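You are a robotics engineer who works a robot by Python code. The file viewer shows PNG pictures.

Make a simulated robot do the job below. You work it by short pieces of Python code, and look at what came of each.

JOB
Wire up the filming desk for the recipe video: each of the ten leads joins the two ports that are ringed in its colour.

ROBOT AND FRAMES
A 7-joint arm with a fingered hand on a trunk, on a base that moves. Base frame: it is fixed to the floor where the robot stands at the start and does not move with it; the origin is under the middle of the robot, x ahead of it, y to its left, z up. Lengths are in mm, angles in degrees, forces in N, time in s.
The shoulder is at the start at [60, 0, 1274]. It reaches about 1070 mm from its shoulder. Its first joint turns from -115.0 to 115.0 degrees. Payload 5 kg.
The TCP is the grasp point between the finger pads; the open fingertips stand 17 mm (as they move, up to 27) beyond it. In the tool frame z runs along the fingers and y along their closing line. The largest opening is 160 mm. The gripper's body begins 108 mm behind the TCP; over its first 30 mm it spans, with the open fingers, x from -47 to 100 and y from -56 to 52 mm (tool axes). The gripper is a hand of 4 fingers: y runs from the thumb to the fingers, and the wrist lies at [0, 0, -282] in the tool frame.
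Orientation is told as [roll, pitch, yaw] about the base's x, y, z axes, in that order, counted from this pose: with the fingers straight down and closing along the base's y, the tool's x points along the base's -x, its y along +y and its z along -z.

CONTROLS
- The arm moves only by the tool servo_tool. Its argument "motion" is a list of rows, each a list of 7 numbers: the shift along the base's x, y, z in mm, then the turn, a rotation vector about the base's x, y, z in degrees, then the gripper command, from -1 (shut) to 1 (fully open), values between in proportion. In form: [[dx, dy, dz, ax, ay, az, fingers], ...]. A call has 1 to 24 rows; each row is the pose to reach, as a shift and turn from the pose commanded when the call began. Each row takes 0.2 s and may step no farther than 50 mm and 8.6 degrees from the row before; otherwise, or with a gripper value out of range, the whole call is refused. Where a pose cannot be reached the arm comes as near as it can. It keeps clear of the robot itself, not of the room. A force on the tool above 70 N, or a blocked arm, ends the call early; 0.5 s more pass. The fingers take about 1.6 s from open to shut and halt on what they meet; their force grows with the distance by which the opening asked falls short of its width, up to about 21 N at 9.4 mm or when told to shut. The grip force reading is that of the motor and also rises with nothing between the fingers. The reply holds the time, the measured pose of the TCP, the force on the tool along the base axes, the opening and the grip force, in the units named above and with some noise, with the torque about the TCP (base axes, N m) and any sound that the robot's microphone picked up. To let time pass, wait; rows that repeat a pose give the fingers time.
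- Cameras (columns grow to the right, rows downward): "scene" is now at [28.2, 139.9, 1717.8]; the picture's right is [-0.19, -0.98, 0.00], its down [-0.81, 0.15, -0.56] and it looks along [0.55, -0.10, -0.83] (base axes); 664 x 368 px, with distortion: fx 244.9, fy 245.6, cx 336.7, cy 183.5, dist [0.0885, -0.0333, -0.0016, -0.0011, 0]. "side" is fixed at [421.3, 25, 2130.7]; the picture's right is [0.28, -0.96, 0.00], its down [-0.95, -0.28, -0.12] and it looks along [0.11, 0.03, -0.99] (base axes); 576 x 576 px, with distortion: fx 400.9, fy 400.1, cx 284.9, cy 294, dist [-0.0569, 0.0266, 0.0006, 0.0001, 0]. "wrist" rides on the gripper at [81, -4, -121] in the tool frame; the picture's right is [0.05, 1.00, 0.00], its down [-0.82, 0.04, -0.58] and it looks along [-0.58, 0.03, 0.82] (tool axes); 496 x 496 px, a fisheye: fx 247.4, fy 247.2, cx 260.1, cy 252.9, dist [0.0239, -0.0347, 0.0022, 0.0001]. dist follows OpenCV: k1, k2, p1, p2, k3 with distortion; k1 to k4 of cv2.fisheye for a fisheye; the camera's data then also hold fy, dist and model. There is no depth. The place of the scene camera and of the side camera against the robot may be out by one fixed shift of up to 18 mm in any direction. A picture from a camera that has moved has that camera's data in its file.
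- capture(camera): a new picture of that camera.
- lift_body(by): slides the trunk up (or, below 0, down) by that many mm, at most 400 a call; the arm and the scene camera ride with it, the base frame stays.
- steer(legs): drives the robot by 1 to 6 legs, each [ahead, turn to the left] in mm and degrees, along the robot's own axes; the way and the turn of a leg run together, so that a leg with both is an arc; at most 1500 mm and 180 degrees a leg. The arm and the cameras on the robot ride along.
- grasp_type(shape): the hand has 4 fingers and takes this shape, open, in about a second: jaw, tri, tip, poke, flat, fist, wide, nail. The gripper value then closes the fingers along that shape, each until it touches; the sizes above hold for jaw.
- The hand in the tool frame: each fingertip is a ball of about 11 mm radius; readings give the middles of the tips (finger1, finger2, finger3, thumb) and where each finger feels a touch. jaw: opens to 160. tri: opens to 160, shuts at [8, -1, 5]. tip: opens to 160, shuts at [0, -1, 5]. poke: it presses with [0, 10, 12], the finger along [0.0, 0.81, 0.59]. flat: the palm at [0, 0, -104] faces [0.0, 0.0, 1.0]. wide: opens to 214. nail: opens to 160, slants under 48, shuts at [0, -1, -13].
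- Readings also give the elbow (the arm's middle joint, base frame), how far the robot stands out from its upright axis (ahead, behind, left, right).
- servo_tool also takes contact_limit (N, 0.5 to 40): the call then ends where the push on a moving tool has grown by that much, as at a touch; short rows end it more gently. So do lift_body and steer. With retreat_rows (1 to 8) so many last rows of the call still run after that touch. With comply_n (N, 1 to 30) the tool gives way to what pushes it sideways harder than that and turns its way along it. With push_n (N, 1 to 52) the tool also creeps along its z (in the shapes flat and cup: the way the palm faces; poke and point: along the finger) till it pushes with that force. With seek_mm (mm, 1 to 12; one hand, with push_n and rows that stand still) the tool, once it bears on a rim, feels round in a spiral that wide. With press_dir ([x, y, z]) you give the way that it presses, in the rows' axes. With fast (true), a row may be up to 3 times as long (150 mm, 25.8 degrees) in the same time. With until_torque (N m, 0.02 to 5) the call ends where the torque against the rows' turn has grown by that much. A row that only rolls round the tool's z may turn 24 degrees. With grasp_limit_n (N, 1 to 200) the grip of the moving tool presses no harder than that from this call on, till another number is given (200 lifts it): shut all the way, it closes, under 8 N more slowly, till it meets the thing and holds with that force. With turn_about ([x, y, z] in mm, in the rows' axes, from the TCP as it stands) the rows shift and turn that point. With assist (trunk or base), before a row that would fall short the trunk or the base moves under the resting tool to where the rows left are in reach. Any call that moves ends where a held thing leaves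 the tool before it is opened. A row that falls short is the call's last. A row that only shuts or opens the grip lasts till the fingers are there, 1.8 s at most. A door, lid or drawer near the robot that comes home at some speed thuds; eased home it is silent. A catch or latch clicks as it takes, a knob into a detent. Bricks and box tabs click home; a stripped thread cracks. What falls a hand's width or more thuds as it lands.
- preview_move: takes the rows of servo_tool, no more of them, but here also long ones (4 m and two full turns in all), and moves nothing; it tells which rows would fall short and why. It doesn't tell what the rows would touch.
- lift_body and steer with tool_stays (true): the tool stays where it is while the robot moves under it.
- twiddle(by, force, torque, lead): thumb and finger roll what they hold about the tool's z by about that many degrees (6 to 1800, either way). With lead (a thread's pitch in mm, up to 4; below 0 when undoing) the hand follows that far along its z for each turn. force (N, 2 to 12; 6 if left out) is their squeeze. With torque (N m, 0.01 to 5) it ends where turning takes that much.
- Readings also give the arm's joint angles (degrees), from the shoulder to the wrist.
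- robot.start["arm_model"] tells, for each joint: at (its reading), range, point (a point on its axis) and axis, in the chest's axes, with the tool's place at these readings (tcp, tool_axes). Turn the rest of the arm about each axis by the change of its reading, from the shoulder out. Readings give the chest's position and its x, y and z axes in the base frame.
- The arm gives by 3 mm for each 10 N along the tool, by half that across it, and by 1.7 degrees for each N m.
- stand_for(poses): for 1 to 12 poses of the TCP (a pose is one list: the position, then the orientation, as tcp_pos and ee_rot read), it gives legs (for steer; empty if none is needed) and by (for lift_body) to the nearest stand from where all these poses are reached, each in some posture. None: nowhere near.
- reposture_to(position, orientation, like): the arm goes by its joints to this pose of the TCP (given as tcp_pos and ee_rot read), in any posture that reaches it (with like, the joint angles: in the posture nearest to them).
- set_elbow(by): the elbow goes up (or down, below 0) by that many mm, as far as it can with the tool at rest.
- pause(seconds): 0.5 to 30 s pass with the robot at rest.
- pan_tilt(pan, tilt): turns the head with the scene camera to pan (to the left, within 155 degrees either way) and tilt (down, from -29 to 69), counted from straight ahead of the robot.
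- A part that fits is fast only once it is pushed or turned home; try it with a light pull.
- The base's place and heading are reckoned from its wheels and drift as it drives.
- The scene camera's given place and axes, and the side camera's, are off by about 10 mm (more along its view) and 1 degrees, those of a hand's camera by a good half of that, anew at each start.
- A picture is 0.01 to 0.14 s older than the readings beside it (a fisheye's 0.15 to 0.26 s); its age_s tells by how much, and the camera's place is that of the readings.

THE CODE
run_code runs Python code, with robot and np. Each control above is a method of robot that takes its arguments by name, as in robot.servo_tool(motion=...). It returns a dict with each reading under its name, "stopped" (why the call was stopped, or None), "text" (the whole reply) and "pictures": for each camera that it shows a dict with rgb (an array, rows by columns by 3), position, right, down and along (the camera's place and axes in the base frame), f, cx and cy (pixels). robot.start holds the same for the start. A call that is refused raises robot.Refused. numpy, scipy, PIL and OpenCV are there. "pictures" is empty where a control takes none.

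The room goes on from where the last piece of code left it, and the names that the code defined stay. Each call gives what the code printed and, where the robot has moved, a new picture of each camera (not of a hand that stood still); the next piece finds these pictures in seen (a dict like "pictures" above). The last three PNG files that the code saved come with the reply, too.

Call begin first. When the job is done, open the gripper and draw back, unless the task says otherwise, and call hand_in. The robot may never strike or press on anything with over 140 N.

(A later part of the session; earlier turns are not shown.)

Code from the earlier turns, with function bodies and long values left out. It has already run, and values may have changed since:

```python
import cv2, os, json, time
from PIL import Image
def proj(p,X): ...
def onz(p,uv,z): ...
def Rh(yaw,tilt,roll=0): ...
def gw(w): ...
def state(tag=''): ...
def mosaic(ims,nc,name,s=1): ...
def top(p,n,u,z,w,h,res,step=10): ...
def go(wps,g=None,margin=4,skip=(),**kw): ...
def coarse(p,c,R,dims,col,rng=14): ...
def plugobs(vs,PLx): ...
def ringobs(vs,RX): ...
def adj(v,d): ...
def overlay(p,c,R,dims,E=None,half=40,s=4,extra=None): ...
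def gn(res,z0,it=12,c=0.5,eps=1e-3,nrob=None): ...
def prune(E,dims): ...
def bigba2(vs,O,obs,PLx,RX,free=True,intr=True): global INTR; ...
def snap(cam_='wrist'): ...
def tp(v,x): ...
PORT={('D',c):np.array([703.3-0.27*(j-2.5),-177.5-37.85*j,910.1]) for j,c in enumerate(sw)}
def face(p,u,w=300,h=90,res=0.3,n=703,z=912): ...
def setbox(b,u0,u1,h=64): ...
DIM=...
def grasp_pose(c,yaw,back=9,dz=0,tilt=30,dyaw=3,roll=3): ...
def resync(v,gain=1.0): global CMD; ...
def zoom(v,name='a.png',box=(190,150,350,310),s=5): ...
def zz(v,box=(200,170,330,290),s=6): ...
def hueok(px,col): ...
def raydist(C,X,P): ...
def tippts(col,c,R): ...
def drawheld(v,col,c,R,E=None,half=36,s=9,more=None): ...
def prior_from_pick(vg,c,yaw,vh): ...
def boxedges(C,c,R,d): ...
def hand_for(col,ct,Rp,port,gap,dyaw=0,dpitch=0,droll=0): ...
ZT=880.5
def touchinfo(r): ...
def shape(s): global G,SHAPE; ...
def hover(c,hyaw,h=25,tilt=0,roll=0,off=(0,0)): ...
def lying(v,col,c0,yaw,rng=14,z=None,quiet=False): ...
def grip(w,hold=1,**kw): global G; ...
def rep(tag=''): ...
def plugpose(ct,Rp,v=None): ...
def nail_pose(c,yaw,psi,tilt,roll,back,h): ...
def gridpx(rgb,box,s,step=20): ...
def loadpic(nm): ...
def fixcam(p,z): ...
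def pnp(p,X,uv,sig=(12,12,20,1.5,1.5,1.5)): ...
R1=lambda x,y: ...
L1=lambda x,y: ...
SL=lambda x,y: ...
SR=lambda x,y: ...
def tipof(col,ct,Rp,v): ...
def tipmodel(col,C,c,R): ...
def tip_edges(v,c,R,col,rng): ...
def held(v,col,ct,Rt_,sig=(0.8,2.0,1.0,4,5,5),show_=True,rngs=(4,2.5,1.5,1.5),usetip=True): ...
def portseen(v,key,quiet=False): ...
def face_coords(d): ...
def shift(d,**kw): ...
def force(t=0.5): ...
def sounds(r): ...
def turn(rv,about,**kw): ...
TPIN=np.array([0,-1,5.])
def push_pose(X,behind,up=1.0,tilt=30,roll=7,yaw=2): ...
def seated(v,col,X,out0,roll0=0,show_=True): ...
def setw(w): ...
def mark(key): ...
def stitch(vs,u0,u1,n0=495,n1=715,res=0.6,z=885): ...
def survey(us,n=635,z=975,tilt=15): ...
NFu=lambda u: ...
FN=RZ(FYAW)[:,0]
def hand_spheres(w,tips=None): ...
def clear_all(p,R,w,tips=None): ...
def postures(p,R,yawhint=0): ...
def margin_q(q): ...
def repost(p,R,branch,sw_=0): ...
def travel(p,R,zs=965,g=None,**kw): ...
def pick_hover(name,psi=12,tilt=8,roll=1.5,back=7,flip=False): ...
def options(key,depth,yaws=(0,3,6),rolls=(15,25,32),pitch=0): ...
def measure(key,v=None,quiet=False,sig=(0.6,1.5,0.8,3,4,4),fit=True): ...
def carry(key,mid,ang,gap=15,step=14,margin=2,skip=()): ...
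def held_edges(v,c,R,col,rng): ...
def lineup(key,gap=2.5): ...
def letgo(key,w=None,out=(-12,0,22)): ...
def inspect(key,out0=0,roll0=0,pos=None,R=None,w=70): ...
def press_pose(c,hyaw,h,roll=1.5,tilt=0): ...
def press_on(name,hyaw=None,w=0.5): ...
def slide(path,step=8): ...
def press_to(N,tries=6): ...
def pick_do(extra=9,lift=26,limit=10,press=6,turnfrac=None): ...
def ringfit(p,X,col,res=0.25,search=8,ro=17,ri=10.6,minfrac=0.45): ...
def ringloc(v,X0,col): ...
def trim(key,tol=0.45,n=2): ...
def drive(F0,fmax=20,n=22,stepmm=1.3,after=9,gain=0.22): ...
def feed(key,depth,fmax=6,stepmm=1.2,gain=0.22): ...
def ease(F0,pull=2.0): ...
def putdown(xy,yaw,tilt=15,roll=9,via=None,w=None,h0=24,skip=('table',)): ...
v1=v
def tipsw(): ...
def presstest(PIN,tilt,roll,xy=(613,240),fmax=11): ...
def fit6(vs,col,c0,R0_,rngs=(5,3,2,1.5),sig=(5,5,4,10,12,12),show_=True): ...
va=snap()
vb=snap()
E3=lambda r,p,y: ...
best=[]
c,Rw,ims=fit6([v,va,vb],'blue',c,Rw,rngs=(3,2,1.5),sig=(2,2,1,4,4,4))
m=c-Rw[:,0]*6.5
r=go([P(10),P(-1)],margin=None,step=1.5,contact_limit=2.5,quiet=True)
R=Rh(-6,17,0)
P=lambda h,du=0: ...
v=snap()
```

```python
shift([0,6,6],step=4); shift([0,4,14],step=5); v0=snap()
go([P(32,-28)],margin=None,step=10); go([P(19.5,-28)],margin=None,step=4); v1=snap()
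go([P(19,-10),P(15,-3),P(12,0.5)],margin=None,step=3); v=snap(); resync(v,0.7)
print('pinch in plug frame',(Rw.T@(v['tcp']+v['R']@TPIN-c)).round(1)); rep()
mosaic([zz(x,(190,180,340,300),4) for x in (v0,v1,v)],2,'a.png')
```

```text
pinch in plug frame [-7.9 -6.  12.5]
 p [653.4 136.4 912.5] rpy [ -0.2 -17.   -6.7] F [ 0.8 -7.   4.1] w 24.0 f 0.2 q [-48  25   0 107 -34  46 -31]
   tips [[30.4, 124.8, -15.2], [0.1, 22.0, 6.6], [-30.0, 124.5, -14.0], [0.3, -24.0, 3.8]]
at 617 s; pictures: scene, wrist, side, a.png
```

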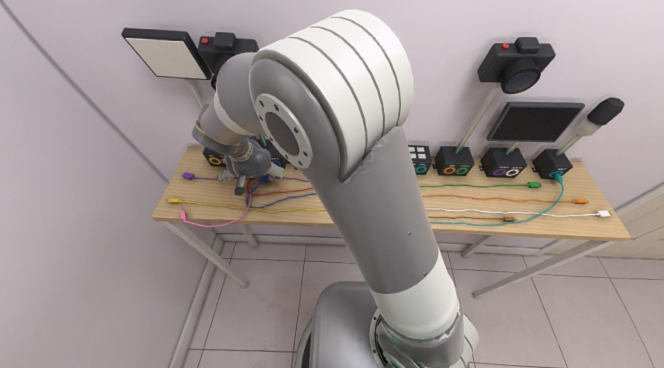

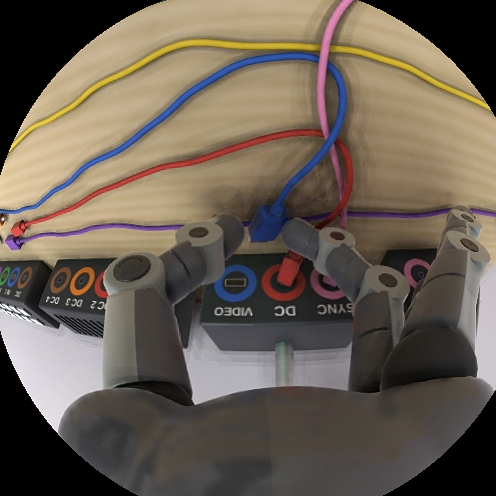

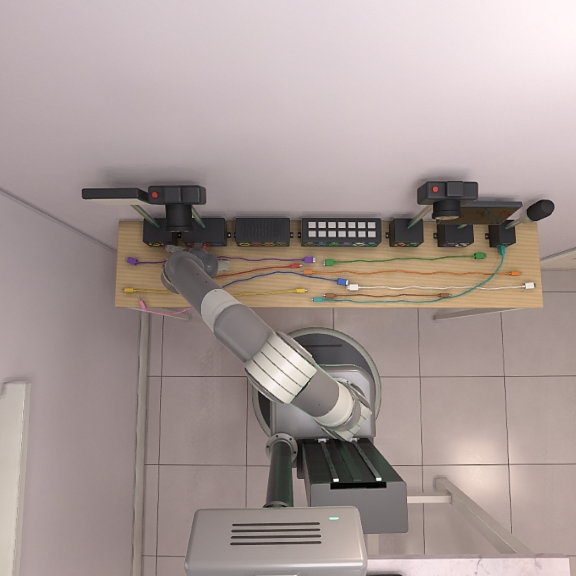

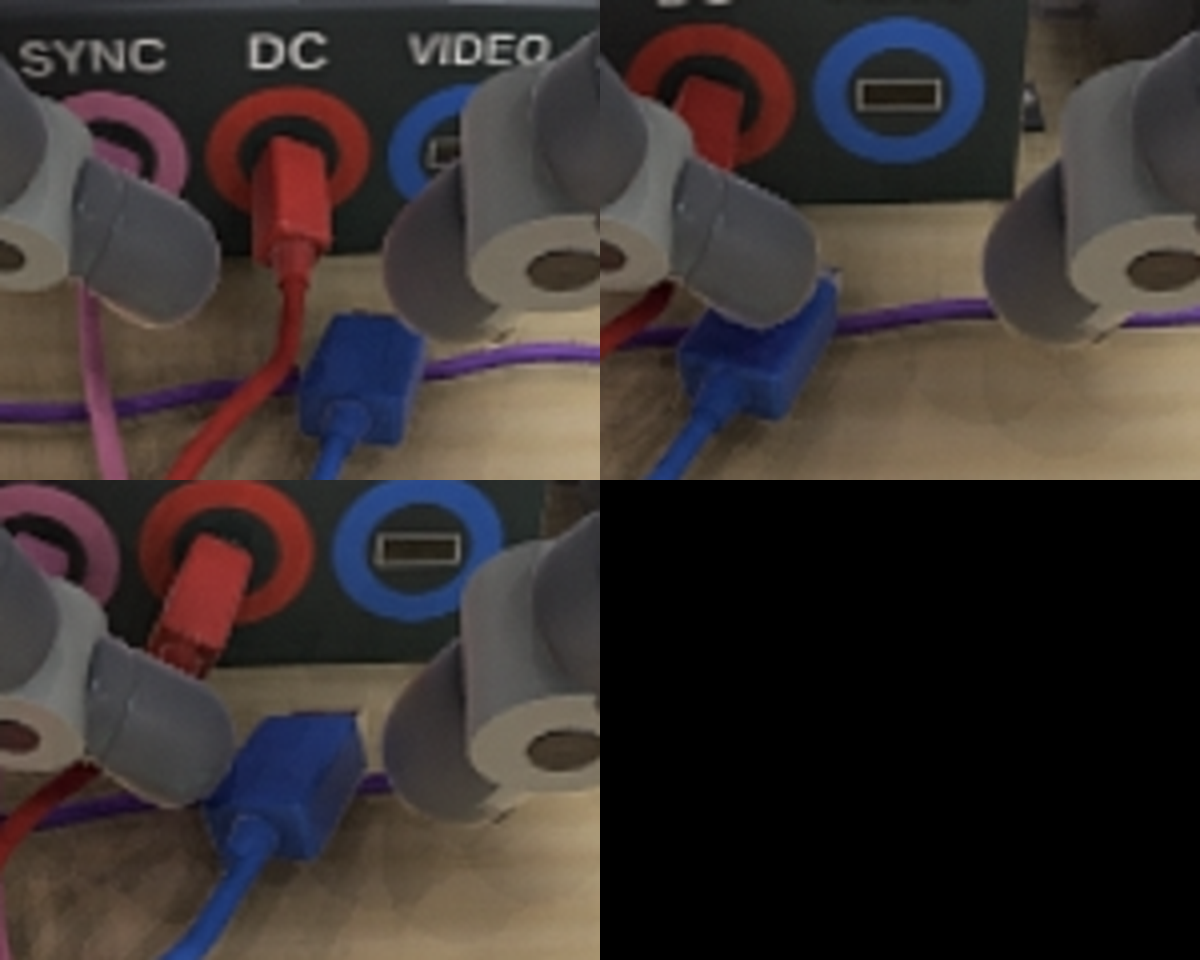

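```python
shift([-2,-7,6],step=3); shift([-8,-3,20],step=8); v=snap(); resync(v,0.8); state()
im=inspect(('B','red'),0,30,pos=[648,140,945.],R=Rh(6,20,8))
v=snap(); c,Rw,ims=fit6([v],'blue',c,Rw,rngs=(5,3,2,1.5),sig=(4,4,1,4,5,8))
mosaic([im,cv2.resize(ims[0],(648,648))],2,'a.png')
```

```text
p [644.1 129.2 936.4] rpy [ -0.2 -17.   -6.3] F [-0.4 -0.5  0.4] w 23.8 f 0.0 q [-48  22   0 108 -34  49 -33]
red stands off 2.4 roll,pitch,yaw [32.9 -1.3 -5.3] dy,dz [0.7 0.3] n 108
blue at [659.4 136.6 892.8] h 12.3 rpy [ -9.4  14.5 -22. ] n 119 med 0.18
at 626 s; pictures: scene, wrist, side, a.png
```

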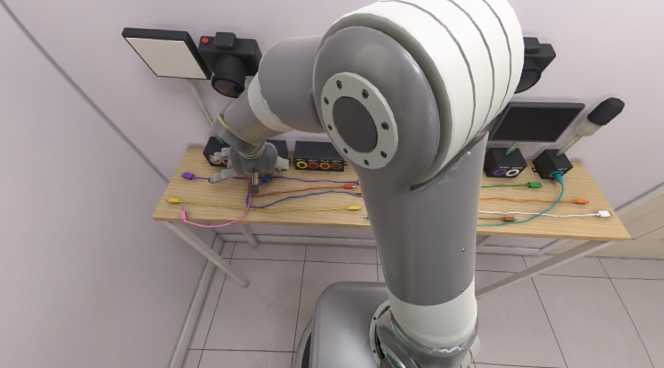

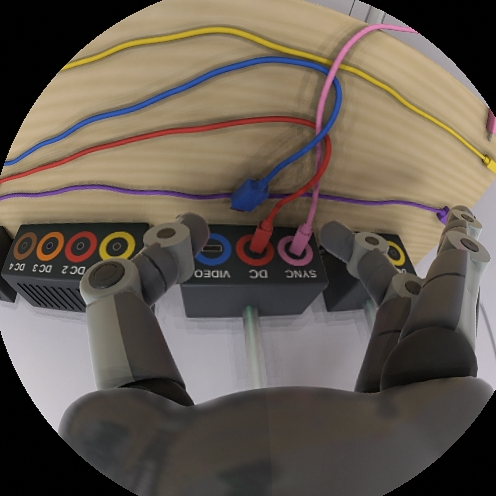

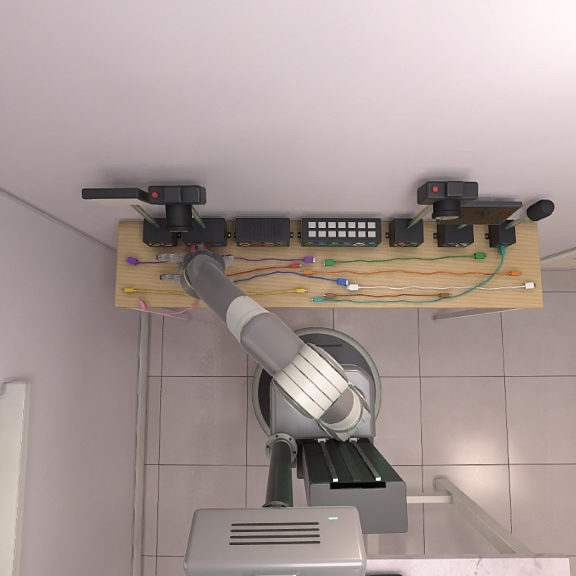

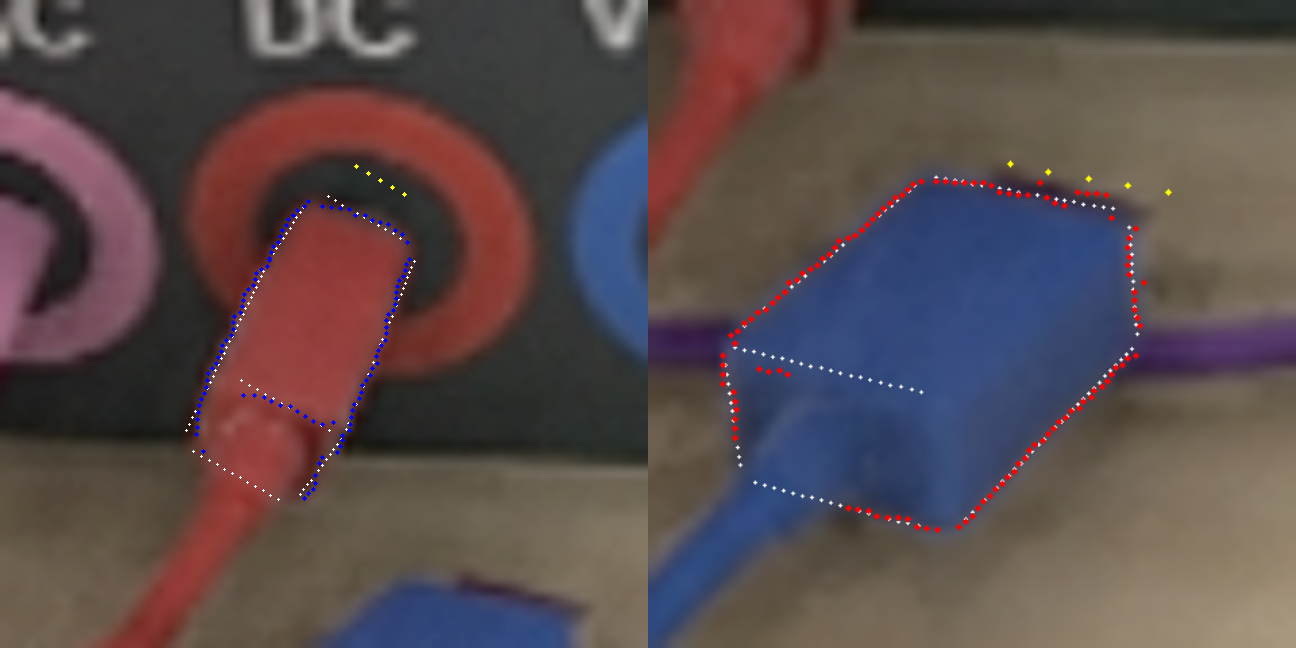

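```python
v=snap(); c,Rw,ims=fit6([v],'blue',c,Rw,rngs=(3,2,1.5),sig=(3,3,0.7,4,4,6))
R=Rh(-12,22,0); m=c-Rw[:,0]*24; print(m.round(1)); P=lambda h,du=0:(m+[0,du,h]-R@TPIN,R)
print(clear_all(*P(0),10))
go([P(36)],margin=1,step=15,g=gw(11)); setw(11); go([P(18)],margin=None,step=6); v=snap(); resync(v,0.7); rep()
c,Rw,ims=fit6([v],'blue',c,Rw,rngs=(3,2,1.5),sig=(3,3,0.7,4,4,6))
mosaic([zz(v,(190,180,340,300),7)],1,'a.png'); mosaic(ims,1,'b.png')
```

```text
blue at [659.2 136.6 893. ] h 12.5 rpy [ -9.1  15.2 -21.6] n 115 med 0.15
[637.7 145.1 899.3]
{('th', 'table'): 7.5, ('f2', 'table'): 7.8}
 p [635.5 148.5 921.2] rpy [  0.2 -22.  -12. ] F [ 0.2 -0.2  0.4] w 10.6 f 0.0 q [-56  24  -3 109 -41  48 -16]
   tips [[30.1, 123.5, -15.0], [-0.2, 16.7, 6.2], [-29.6, 124.2, -15.0], [0.0, -17.7, 4.0]]
blue at [659.4 138.3 892.8] h 12.3 rpy [-10.3  13.7 -21.5] n 74 med 0.18
at 629 s; pictures: scene, wrist, side, a.png, b.png
```

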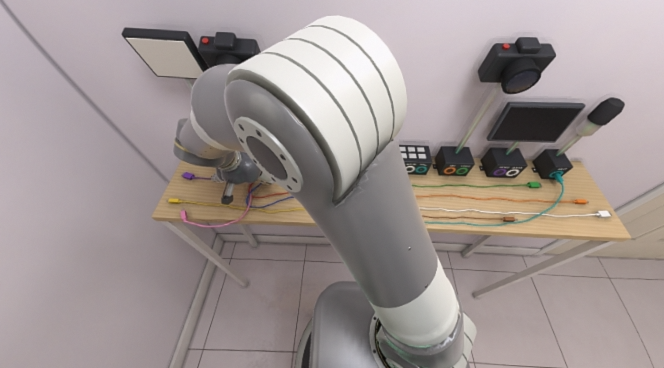

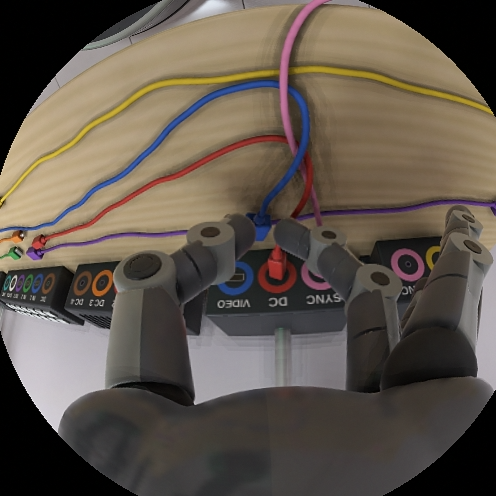

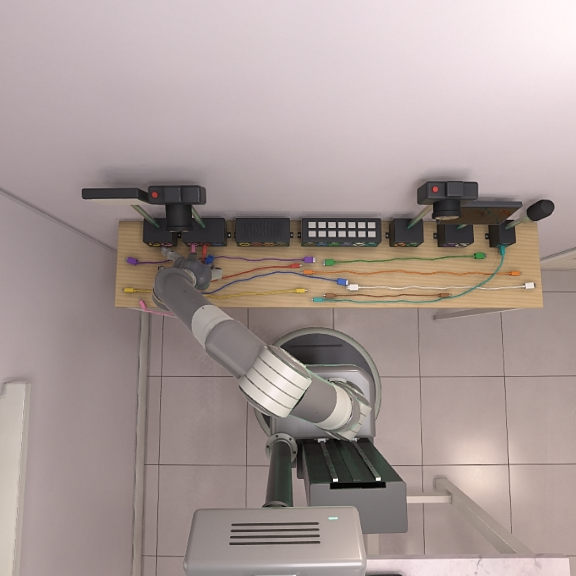

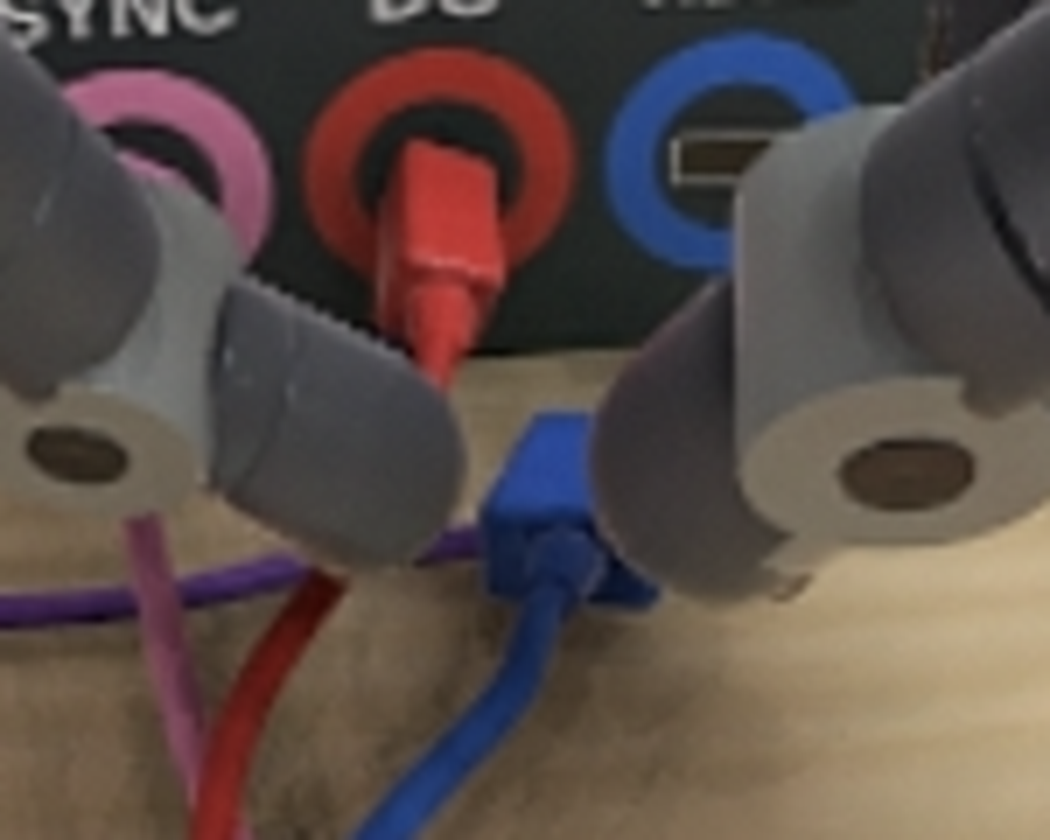

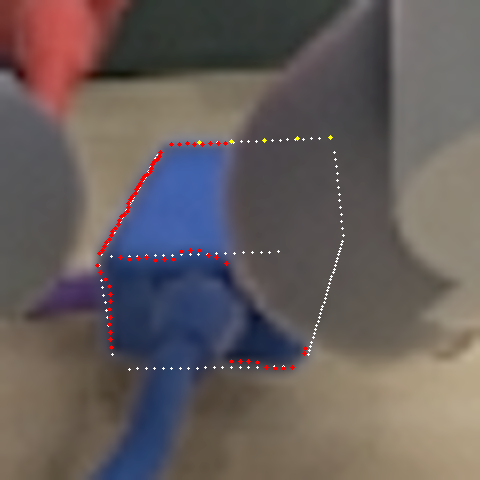

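```python
m=c-Rw[:,0]*24.5
r=go([P(10),P(-0.5)],margin=None,step=2,contact_limit=2.5,quiet=True); touchinfo(r); v0=snap(); resync(v0,0.5)
print('pinch in plug frame',(Rw.T@(v0['tcp']+v0['R']@TPIN-c)).round(1)); state()
grip(0,hold=2,grasp_limit_n=8); v1=snap(); rep()
shift([-4,0,12],step=4); v2=snap(); rep()
mosaic([zz(x,(205,200,325,300),5) for x in (v0,v1,v2)],3,'a.png')
```

```text
pinch in plug frame [-24.4  -0.3   2.2]
 p [636.7 147.8 905.6] rpy [  0.3 -22.1 -11.9] F [ 0.8 -0.8  2.2] w 10.9 f 0.1 q [-56  26  -4 109 -42  46 -14]
 p [636.6 148.1 905.5] rpy [  0.1 -21.9 -11.9] F [ 0.1 -0.4  1.2] w 0.0 f 3.8 q [-56  26  -4 109 -42  46 -14]
   tips [[29.9, 107.5, -2.1], [-0.2, 10.6, 7.4], [-30.0, 108.5, -2.0], [0.2, -12.2, 5.3]]
   th at [-2.3, -1.9, 12.5] rel [-2.5 10.3  7.2] world [642.8 144.9 894.8]
 p [633.8 148.5 916.7] rpy [ -0.  -21.9 -11.9] F [ 0.4 -0.   0.4] w 0.0 f 5.4 q [-56  24  -3 109 -42  48 -15]
   tips [[30.1, 101.4, 2.8], [-0.2, 10.6, 7.4], [-30.5, 100.6, 2.4], [0.2, -12.2, 5.3]]
at 637 s; pictures: scene, wrist, side, a.png
```

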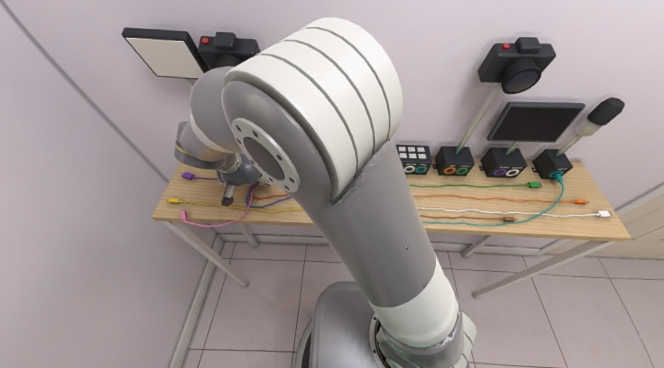

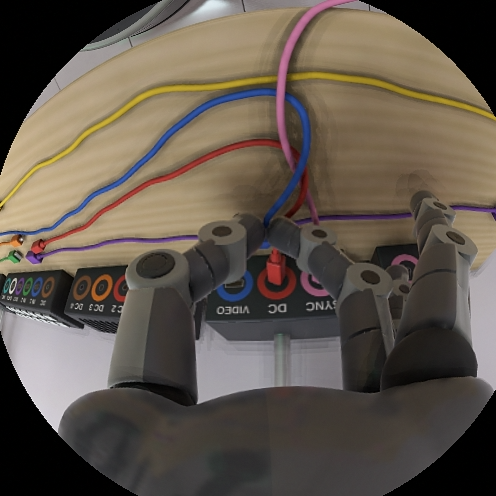

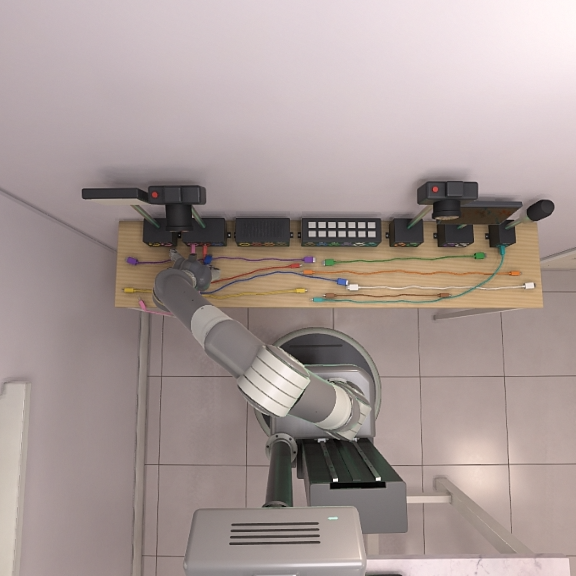

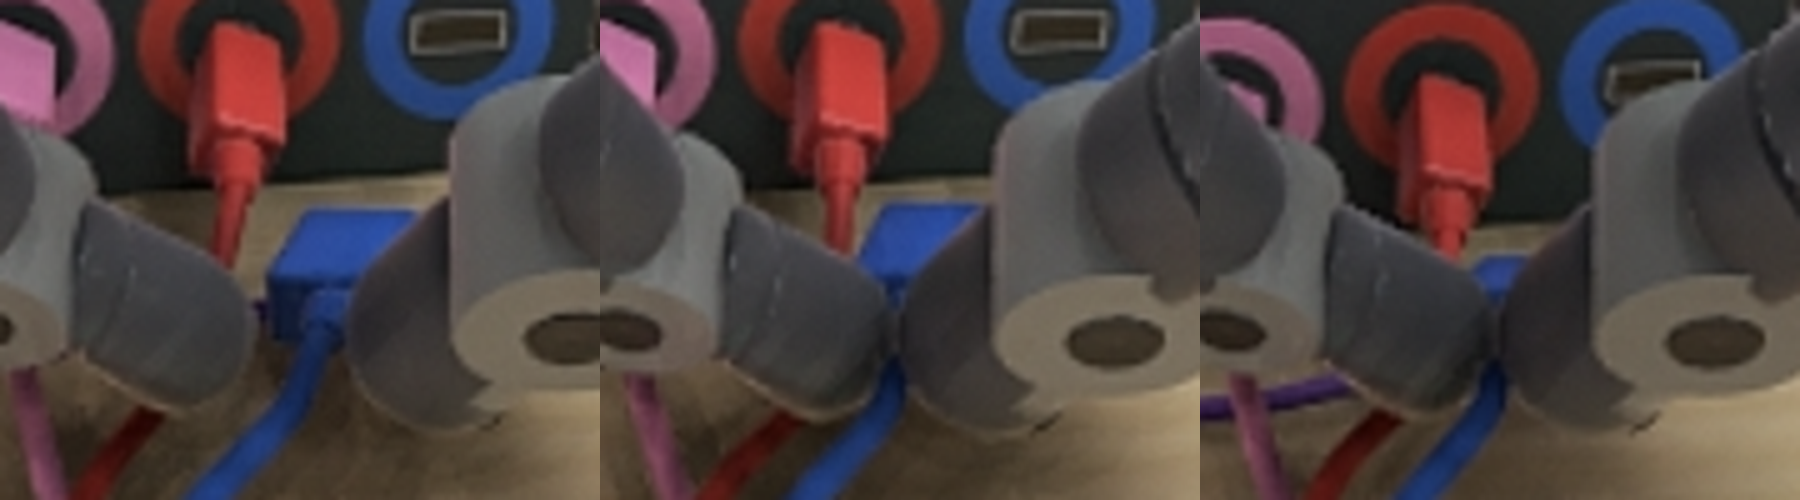

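```python
shift([-3,0,14],step=7); setw(70); go([((640,135,935),Rh(4,20,6))]); va=snap(); resync(va,.7)
c,Rw,ims=fit6([va],'blue',c,Rw,rngs=(5,3,2,1.5),sig=(4,4,1.5,6,8,8))
go([((645,100,930),Rh(8,20,6))]); vb=snap(); c,Rw,ims=fit6([va,vb],'blue',c,Rw,rngs=(3,2,1.5),sig=(4,4,3,6,8,8))
mosaic(ims,2,'a.png'); Image.fromarray(top(va,620,110,884,300,200,0.3,20)).save('b.png')
```

```text
blue at [658.6 139.3 891.9] h 11.4 rpy [ -8.   17.  -19.3] n 128 med 0.2
blue at [657.7 138.8 893.4] h 12.9 rpy [ -7.9  17.8 -18.7] n 250 med 0.34
at 642 s; pictures: scene, wrist, side, a.png, b.png
```

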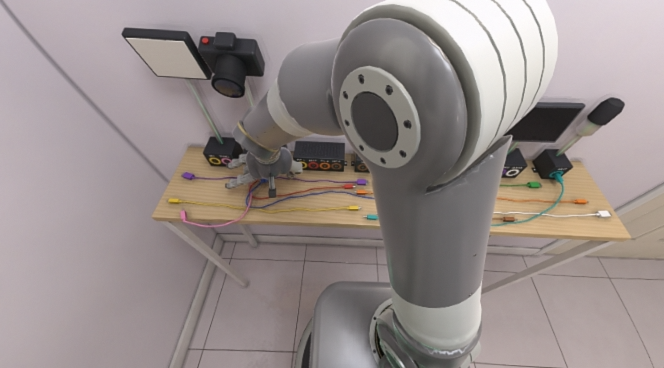

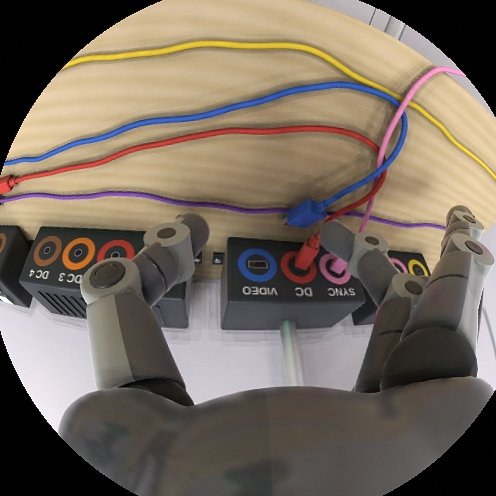

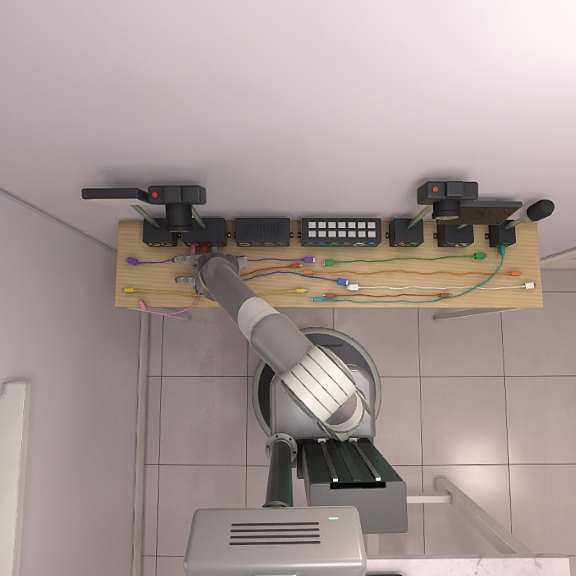

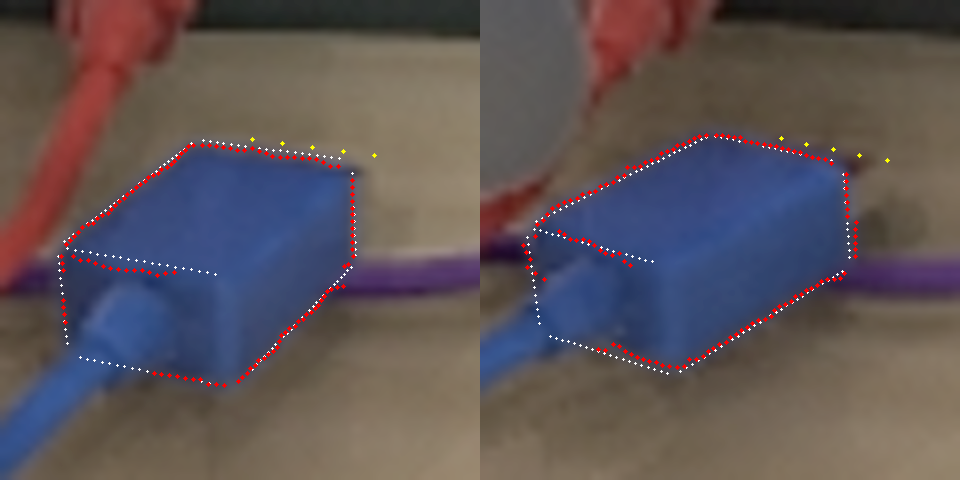

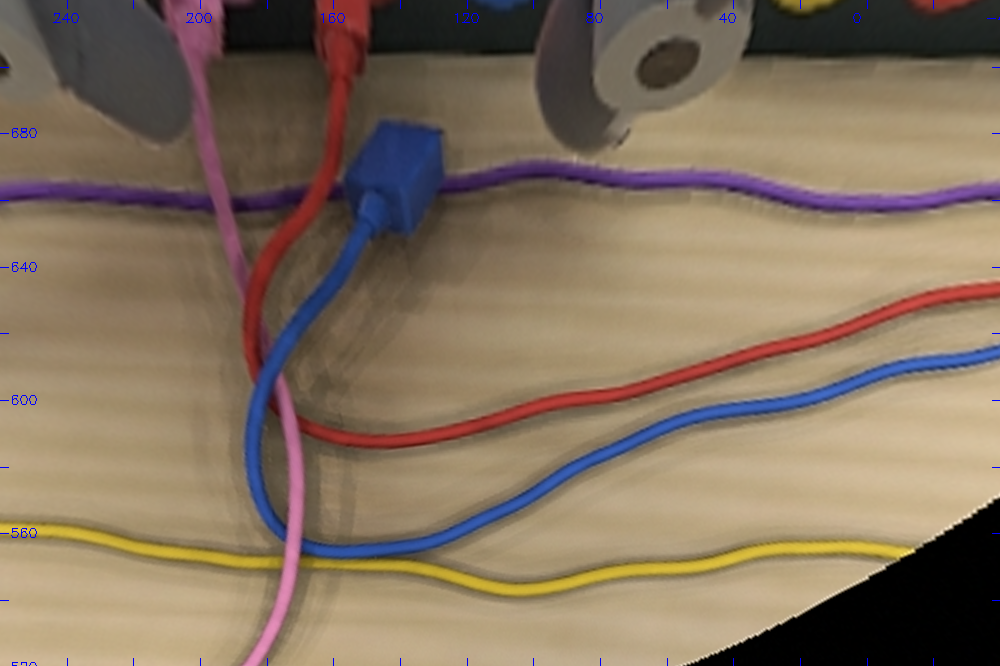

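```python
c,Rw,ims=fit6([va],'blue',c,Rw,rngs=(3,2,1.5),sig=(4,4,0.7,6,8,8))
R=Rh(-5,17,1); m=c-Rw[:,0]*25; m[2]=ZT+15.5; P=lambda h,du=0:(m+[0,du,h]-R@TPIN,R)
go([P(38)],margin=1,step=15,g=gw(11)); setw(11); go([P(18)],margin=None,step=6); v=snap(); resync(v,0.7)
r=go([P(10),P(0)],margin=None,step=2,contact_limit=2.5,quiet=True); touchinfo(r); v0=snap()
r=shift([0,-18,0],step=3,contact_limit=4); touchinfo(r); v1=snap()
r=shift([0,-18,0],step=3,contact_limit=4); touchinfo(r); v2=snap(); state()
mosaic([zz(x,(195,190,335,300),4) for x in (v0,v1,v2)],3,'a.png')
```

```text
blue at [657.5 139.  893. ] h 12.5 rpy [ -8.3  17.4 -18.9] n 127 med 0.19
 p [634.3 111.6 906.9] rpy [  0.9 -17.   -5. ] F [-0.3  0.4 -0.1] w 10.4 f 0.1 q [-46  21   2 115 -35  41 -29]
at 653 s; pictures: scene, wrist, side, a.png
```

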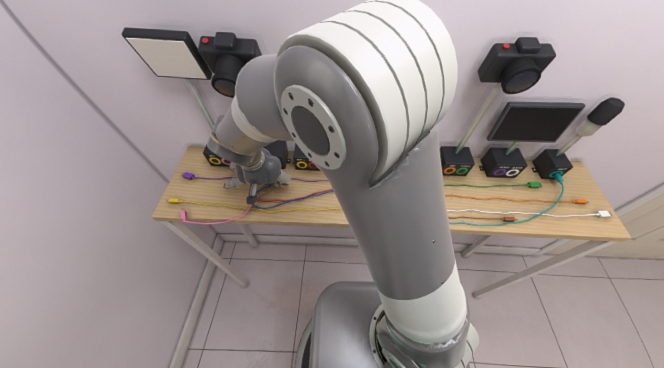

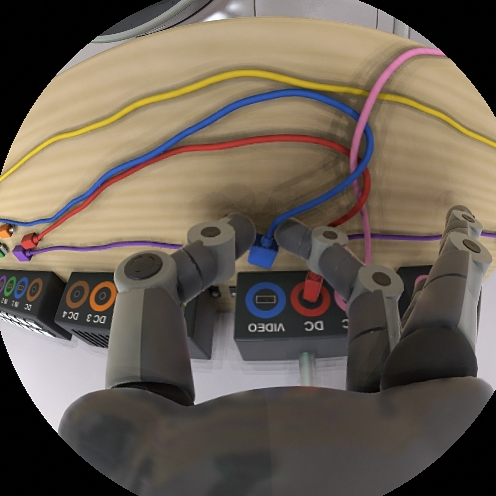

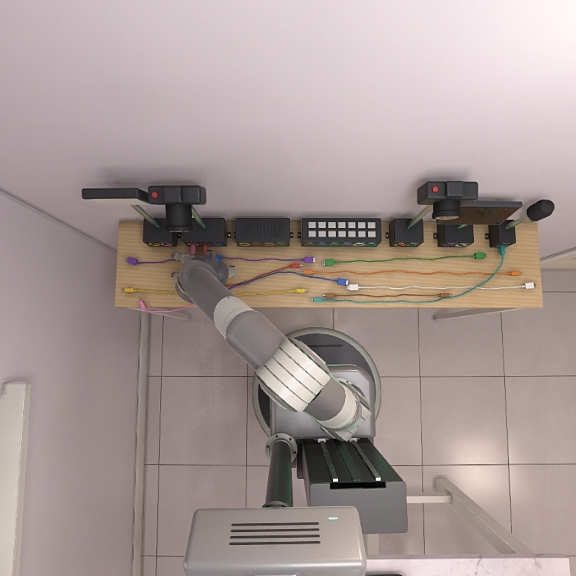

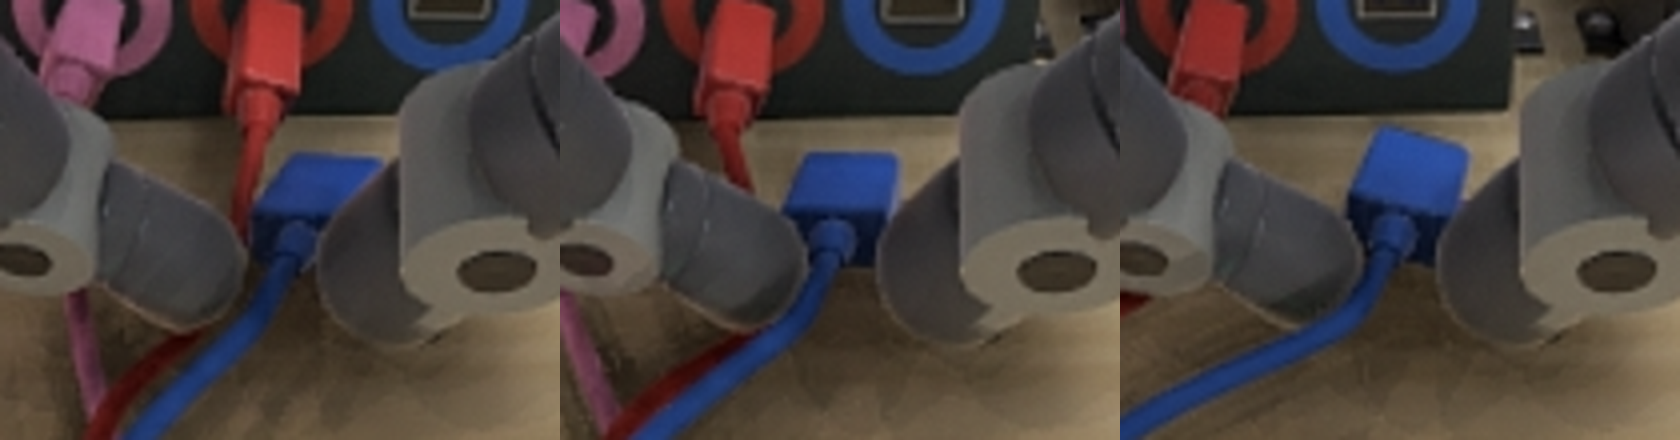

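```python
shift([0,4,2],step=2); shift([0,4,8],step=3); shift([-2,0,18],step=9); setw(70); go([((642,112,935),Rh(4,20,6))]); va=snap(); resync(va,.7)
def find6(v,col,c0,yaws,pits=(0,15),z=891):
    out=[]
    for y in yaws:
        for pit in pits:
            R0_=E3(0,pit,y); o=coarse(v,np.array([c0[0],c0[1],z]),R0_,DIM[col],col,16)
            if o: out.append((o[1],onz(v,proj(v,o[0]),z)[0],R0_))
    out.sort(key=lambda t:-t[0]); return fit6([v],col,out[0][1],out[0][2],rngs=(4,3,2,1.5,1.5),sig=(4,4,1.5,8,8,8))
c,Rw,ims=find6(va,'blue',(658,115),range(-40,21,10),z=892)
go([((645,80,930),Rh(8,20,6))]); vb=snap(); c2,Rw2,ims=fit6([va,vb],'blue',c,Rw,rngs=(3,2,1.5),sig=(4,4,3,6,8,8))
mosaic(ims,2,'a.png'); Image.fromarray(top(va,620,110,884,300,200,0.3,20)).save('b.png')
```

```text
blue at [663.5 113.3 891. ] h 10.5 rpy [-12.   15.4 -27.9] n 121 med 0.19
blue at [660.9 112.6 894.1] h 13.6 rpy [-13.4  19.7 -23.8] n 243 med 0.31
at 660 s; pictures: scene, wrist, side, a.png, b.png
```

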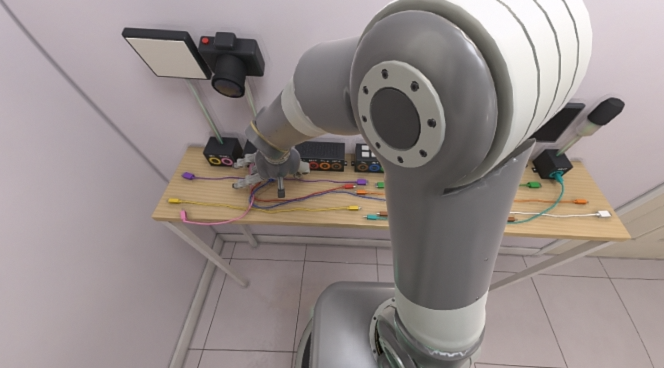

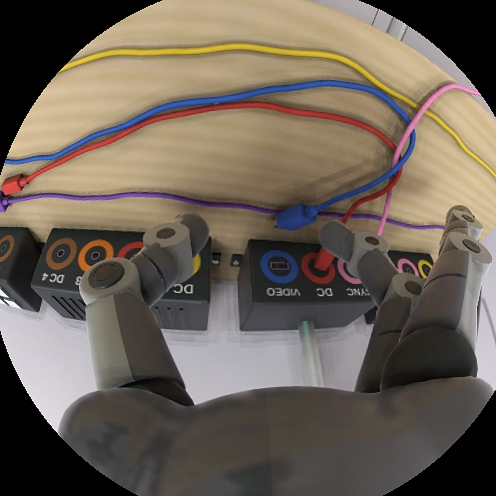

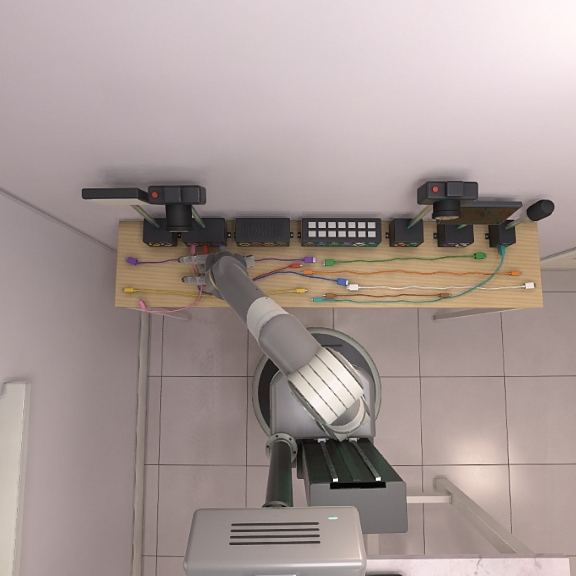

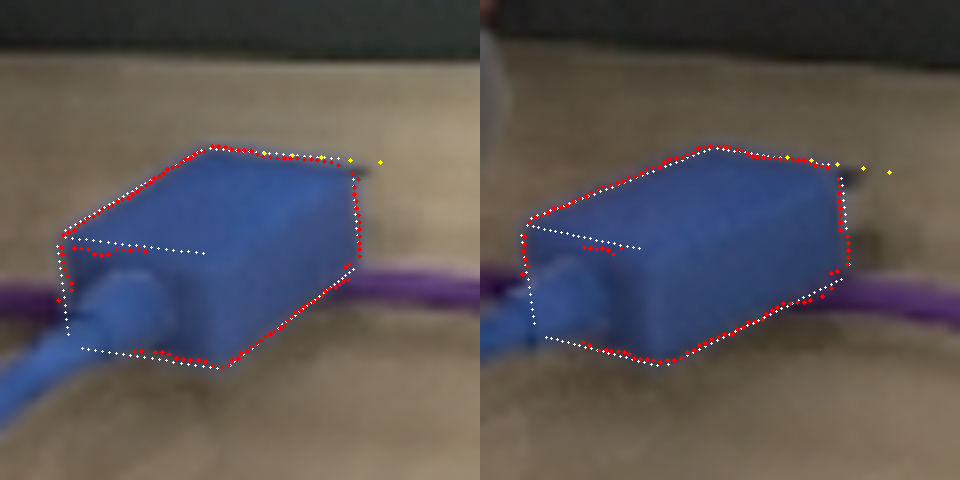

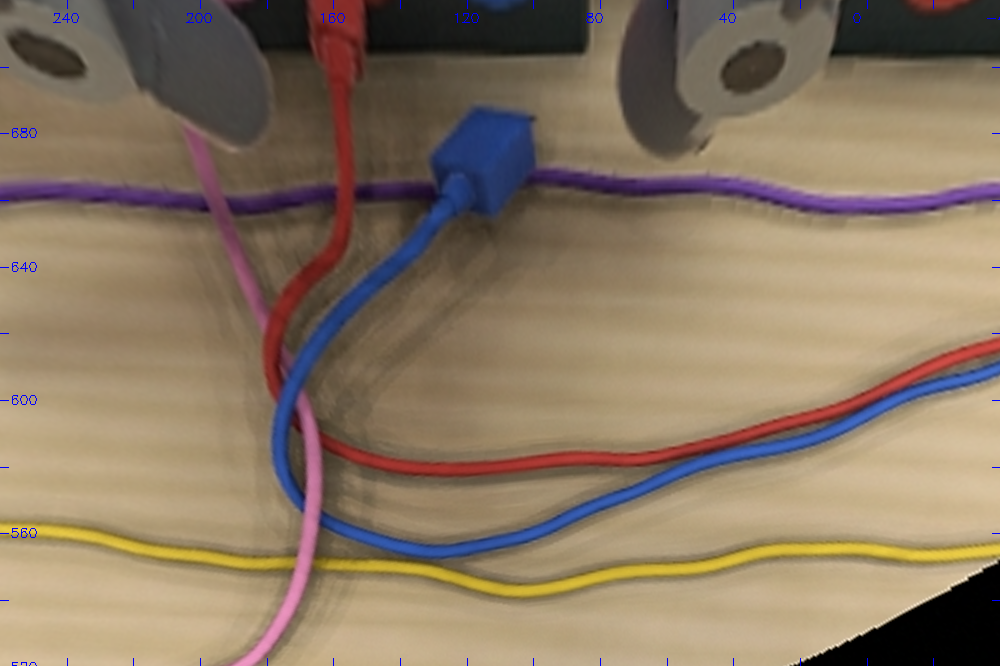

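```python
c,Rw,ims=fit6([va],'blue',(c+c2)/2,Rw2,rngs=(3,2,1.5),sig=(4,4,0.7,6,8,8))
R=Rh(-5,15,-2); m=c-Rw[:,0]*7.5; P=lambda h,du=0:(m+[0,du,h]-R@TPIN,R)
print(m,clear_all(*P(0,-2),27))
go([P(38)],margin=1,step=15,g=gw(29)); setw(29); go([P(20)],margin=None,step=6); v=snap(); resync(v,0.7)
c,Rw,ims=fit6([v],'blue',c,Rw,rngs=(3,2,1.5),sig=(4,4,0.5,5,5,5)); m=c-Rw[:,0]*7.5
r=go([P(10,-1),P(-2,-3)],margin=None,step=2,contact_limit=2.5,quiet=True); touchinfo(r); v0=snap(); resync(v0,0.5)
c,Rw,ims=fit6([v0],'blue',c,Rw,rngs=(3,2,1.5),sig=(3,3,0.7,5,5,5))
print('pinch in plug frame',(Rw.T@(v0['tcp']+v0['R']@TPIN-c)).round(1), (tipsw()-[0,0,ZT]).round(1)); state()
mosaic([zz(v0,(200,195,330,300),6)],1,'a.png'); mosaic(ims,1,'b.png')
```

```text
blue at [662.7 112.7 892.3] h 11.8 rpy [-13.4  19.3 -24.3] n 124 med 0.21
[656.26 115.64 894.82] {('f2', 'table'): 2.5, ('th', 'table'): 3.9, ('f2', 'rBred'): 5.0, ('f3', 'A'): 6.4, ('f1', 'table'): 11.2}
blue at [662.9 113.5 892.3] h 11.8 rpy [-15.9  17.4 -25.2] n 96 med 0.21
   f2 at [-5.4, 32.8, 14.2] rel [-5.2  8.   8.1] world [668.  150.  900.4]
blue at [663.3 114.7 892.2] h 11.7 rpy [-14.7  19.7 -24.9] n 81 med 0.14
pinch in plug frame [-11.5  -4.   12.8] [[636.  244.1  35. ]
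 [660.3 143.   26.7]
 [692.6 240.1  51.3]
 [654.5  91.1  28.3]]
 p [656.2 118.7 913.7] rpy [ -1.6 -14.9  -5.1] F [-0.2 -0.4  1.3] w 28.1 f 0.0 q [-43  25   3 107 -34  49 -36]
at 665 s; pictures: scene, wrist, side, a.png, b.png
```

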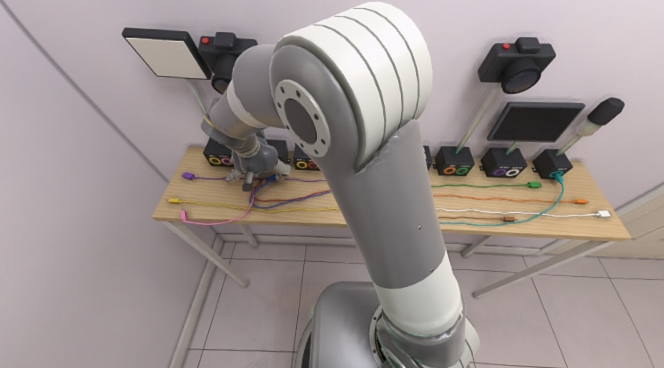

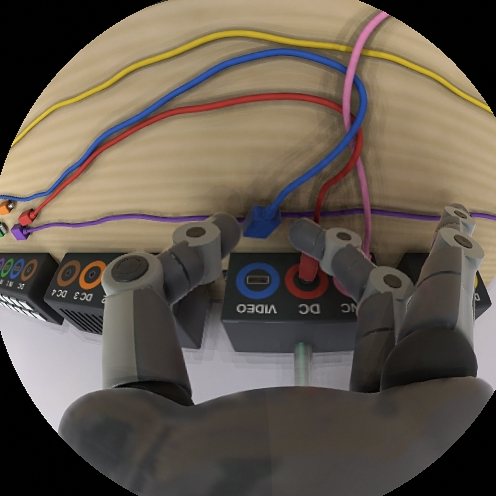

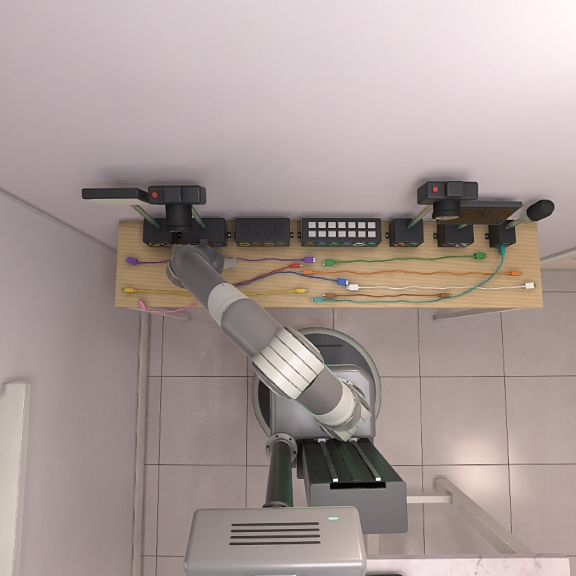

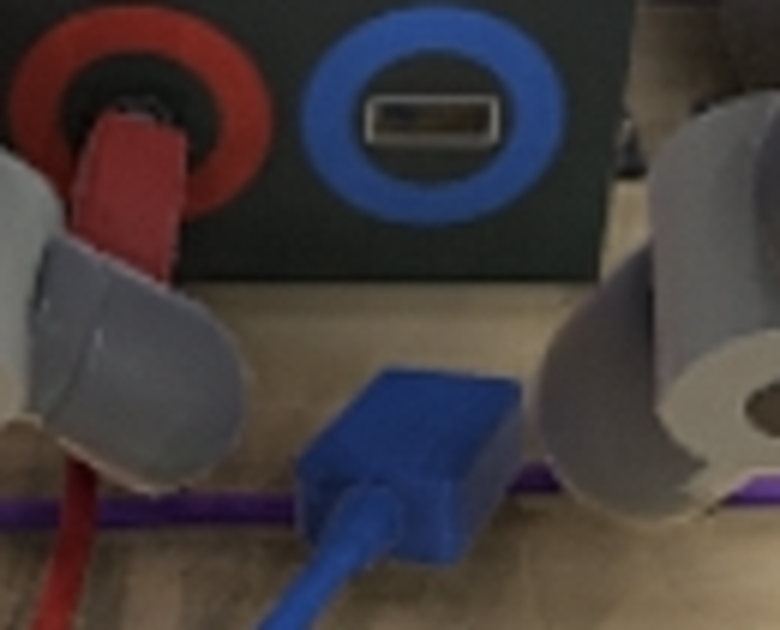

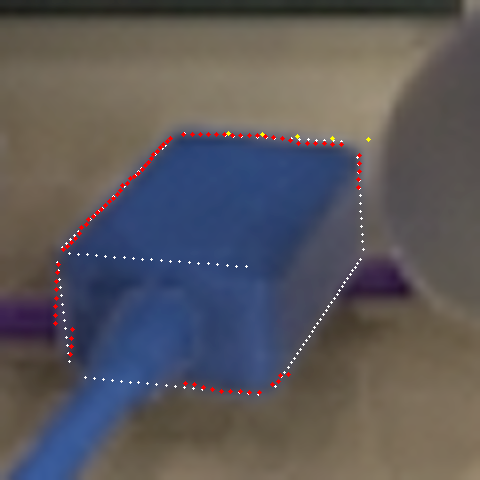

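```python
shift([-2,0,14],step=4); shift([-6,0,16],step=8); v=snap(); resync(v,.7)
setw(70); go([((650,140,942),Rh(6,20,8))]); va=snap()
X=PORT[('B','red')]; f=ringloc(va,X,'red'); print(f['X'],f['Xr'])
cr,Rr,ims=fit6([va],'red',X-FN*17-[0,0,2],E3(30,-8,-3),rngs=(6,4,3,2,1.5),sig=(3,1.5,1.5,8,8,8))
print('tip end',face_coords(cr+Rr[:,0]*23-X).round(1),'front',face_coords(cr+Rr[:,0]*14-X).round(1),'neck',face_coords(cr-Rr[:,0]*21-X).round(1))
mosaic([zz(va,(200,195,330,300),6)],1,'a.png'); mosaic(ims,1,'b.png')
```

```text
[706.67 147.72 908.83] [705.32 147.39 909.79]
red at [688.9 149.  908. ] h 27.5 rpy [26.7 -3.3 -2. ] n 111 med 0.21
tip end [ 5.1  0.2 -0.4] front [-3.8  0.5 -0.9] neck [-38.8   1.4  -2.9]
at 670 s; pictures: scene, wrist, side, a.png, b.png
```

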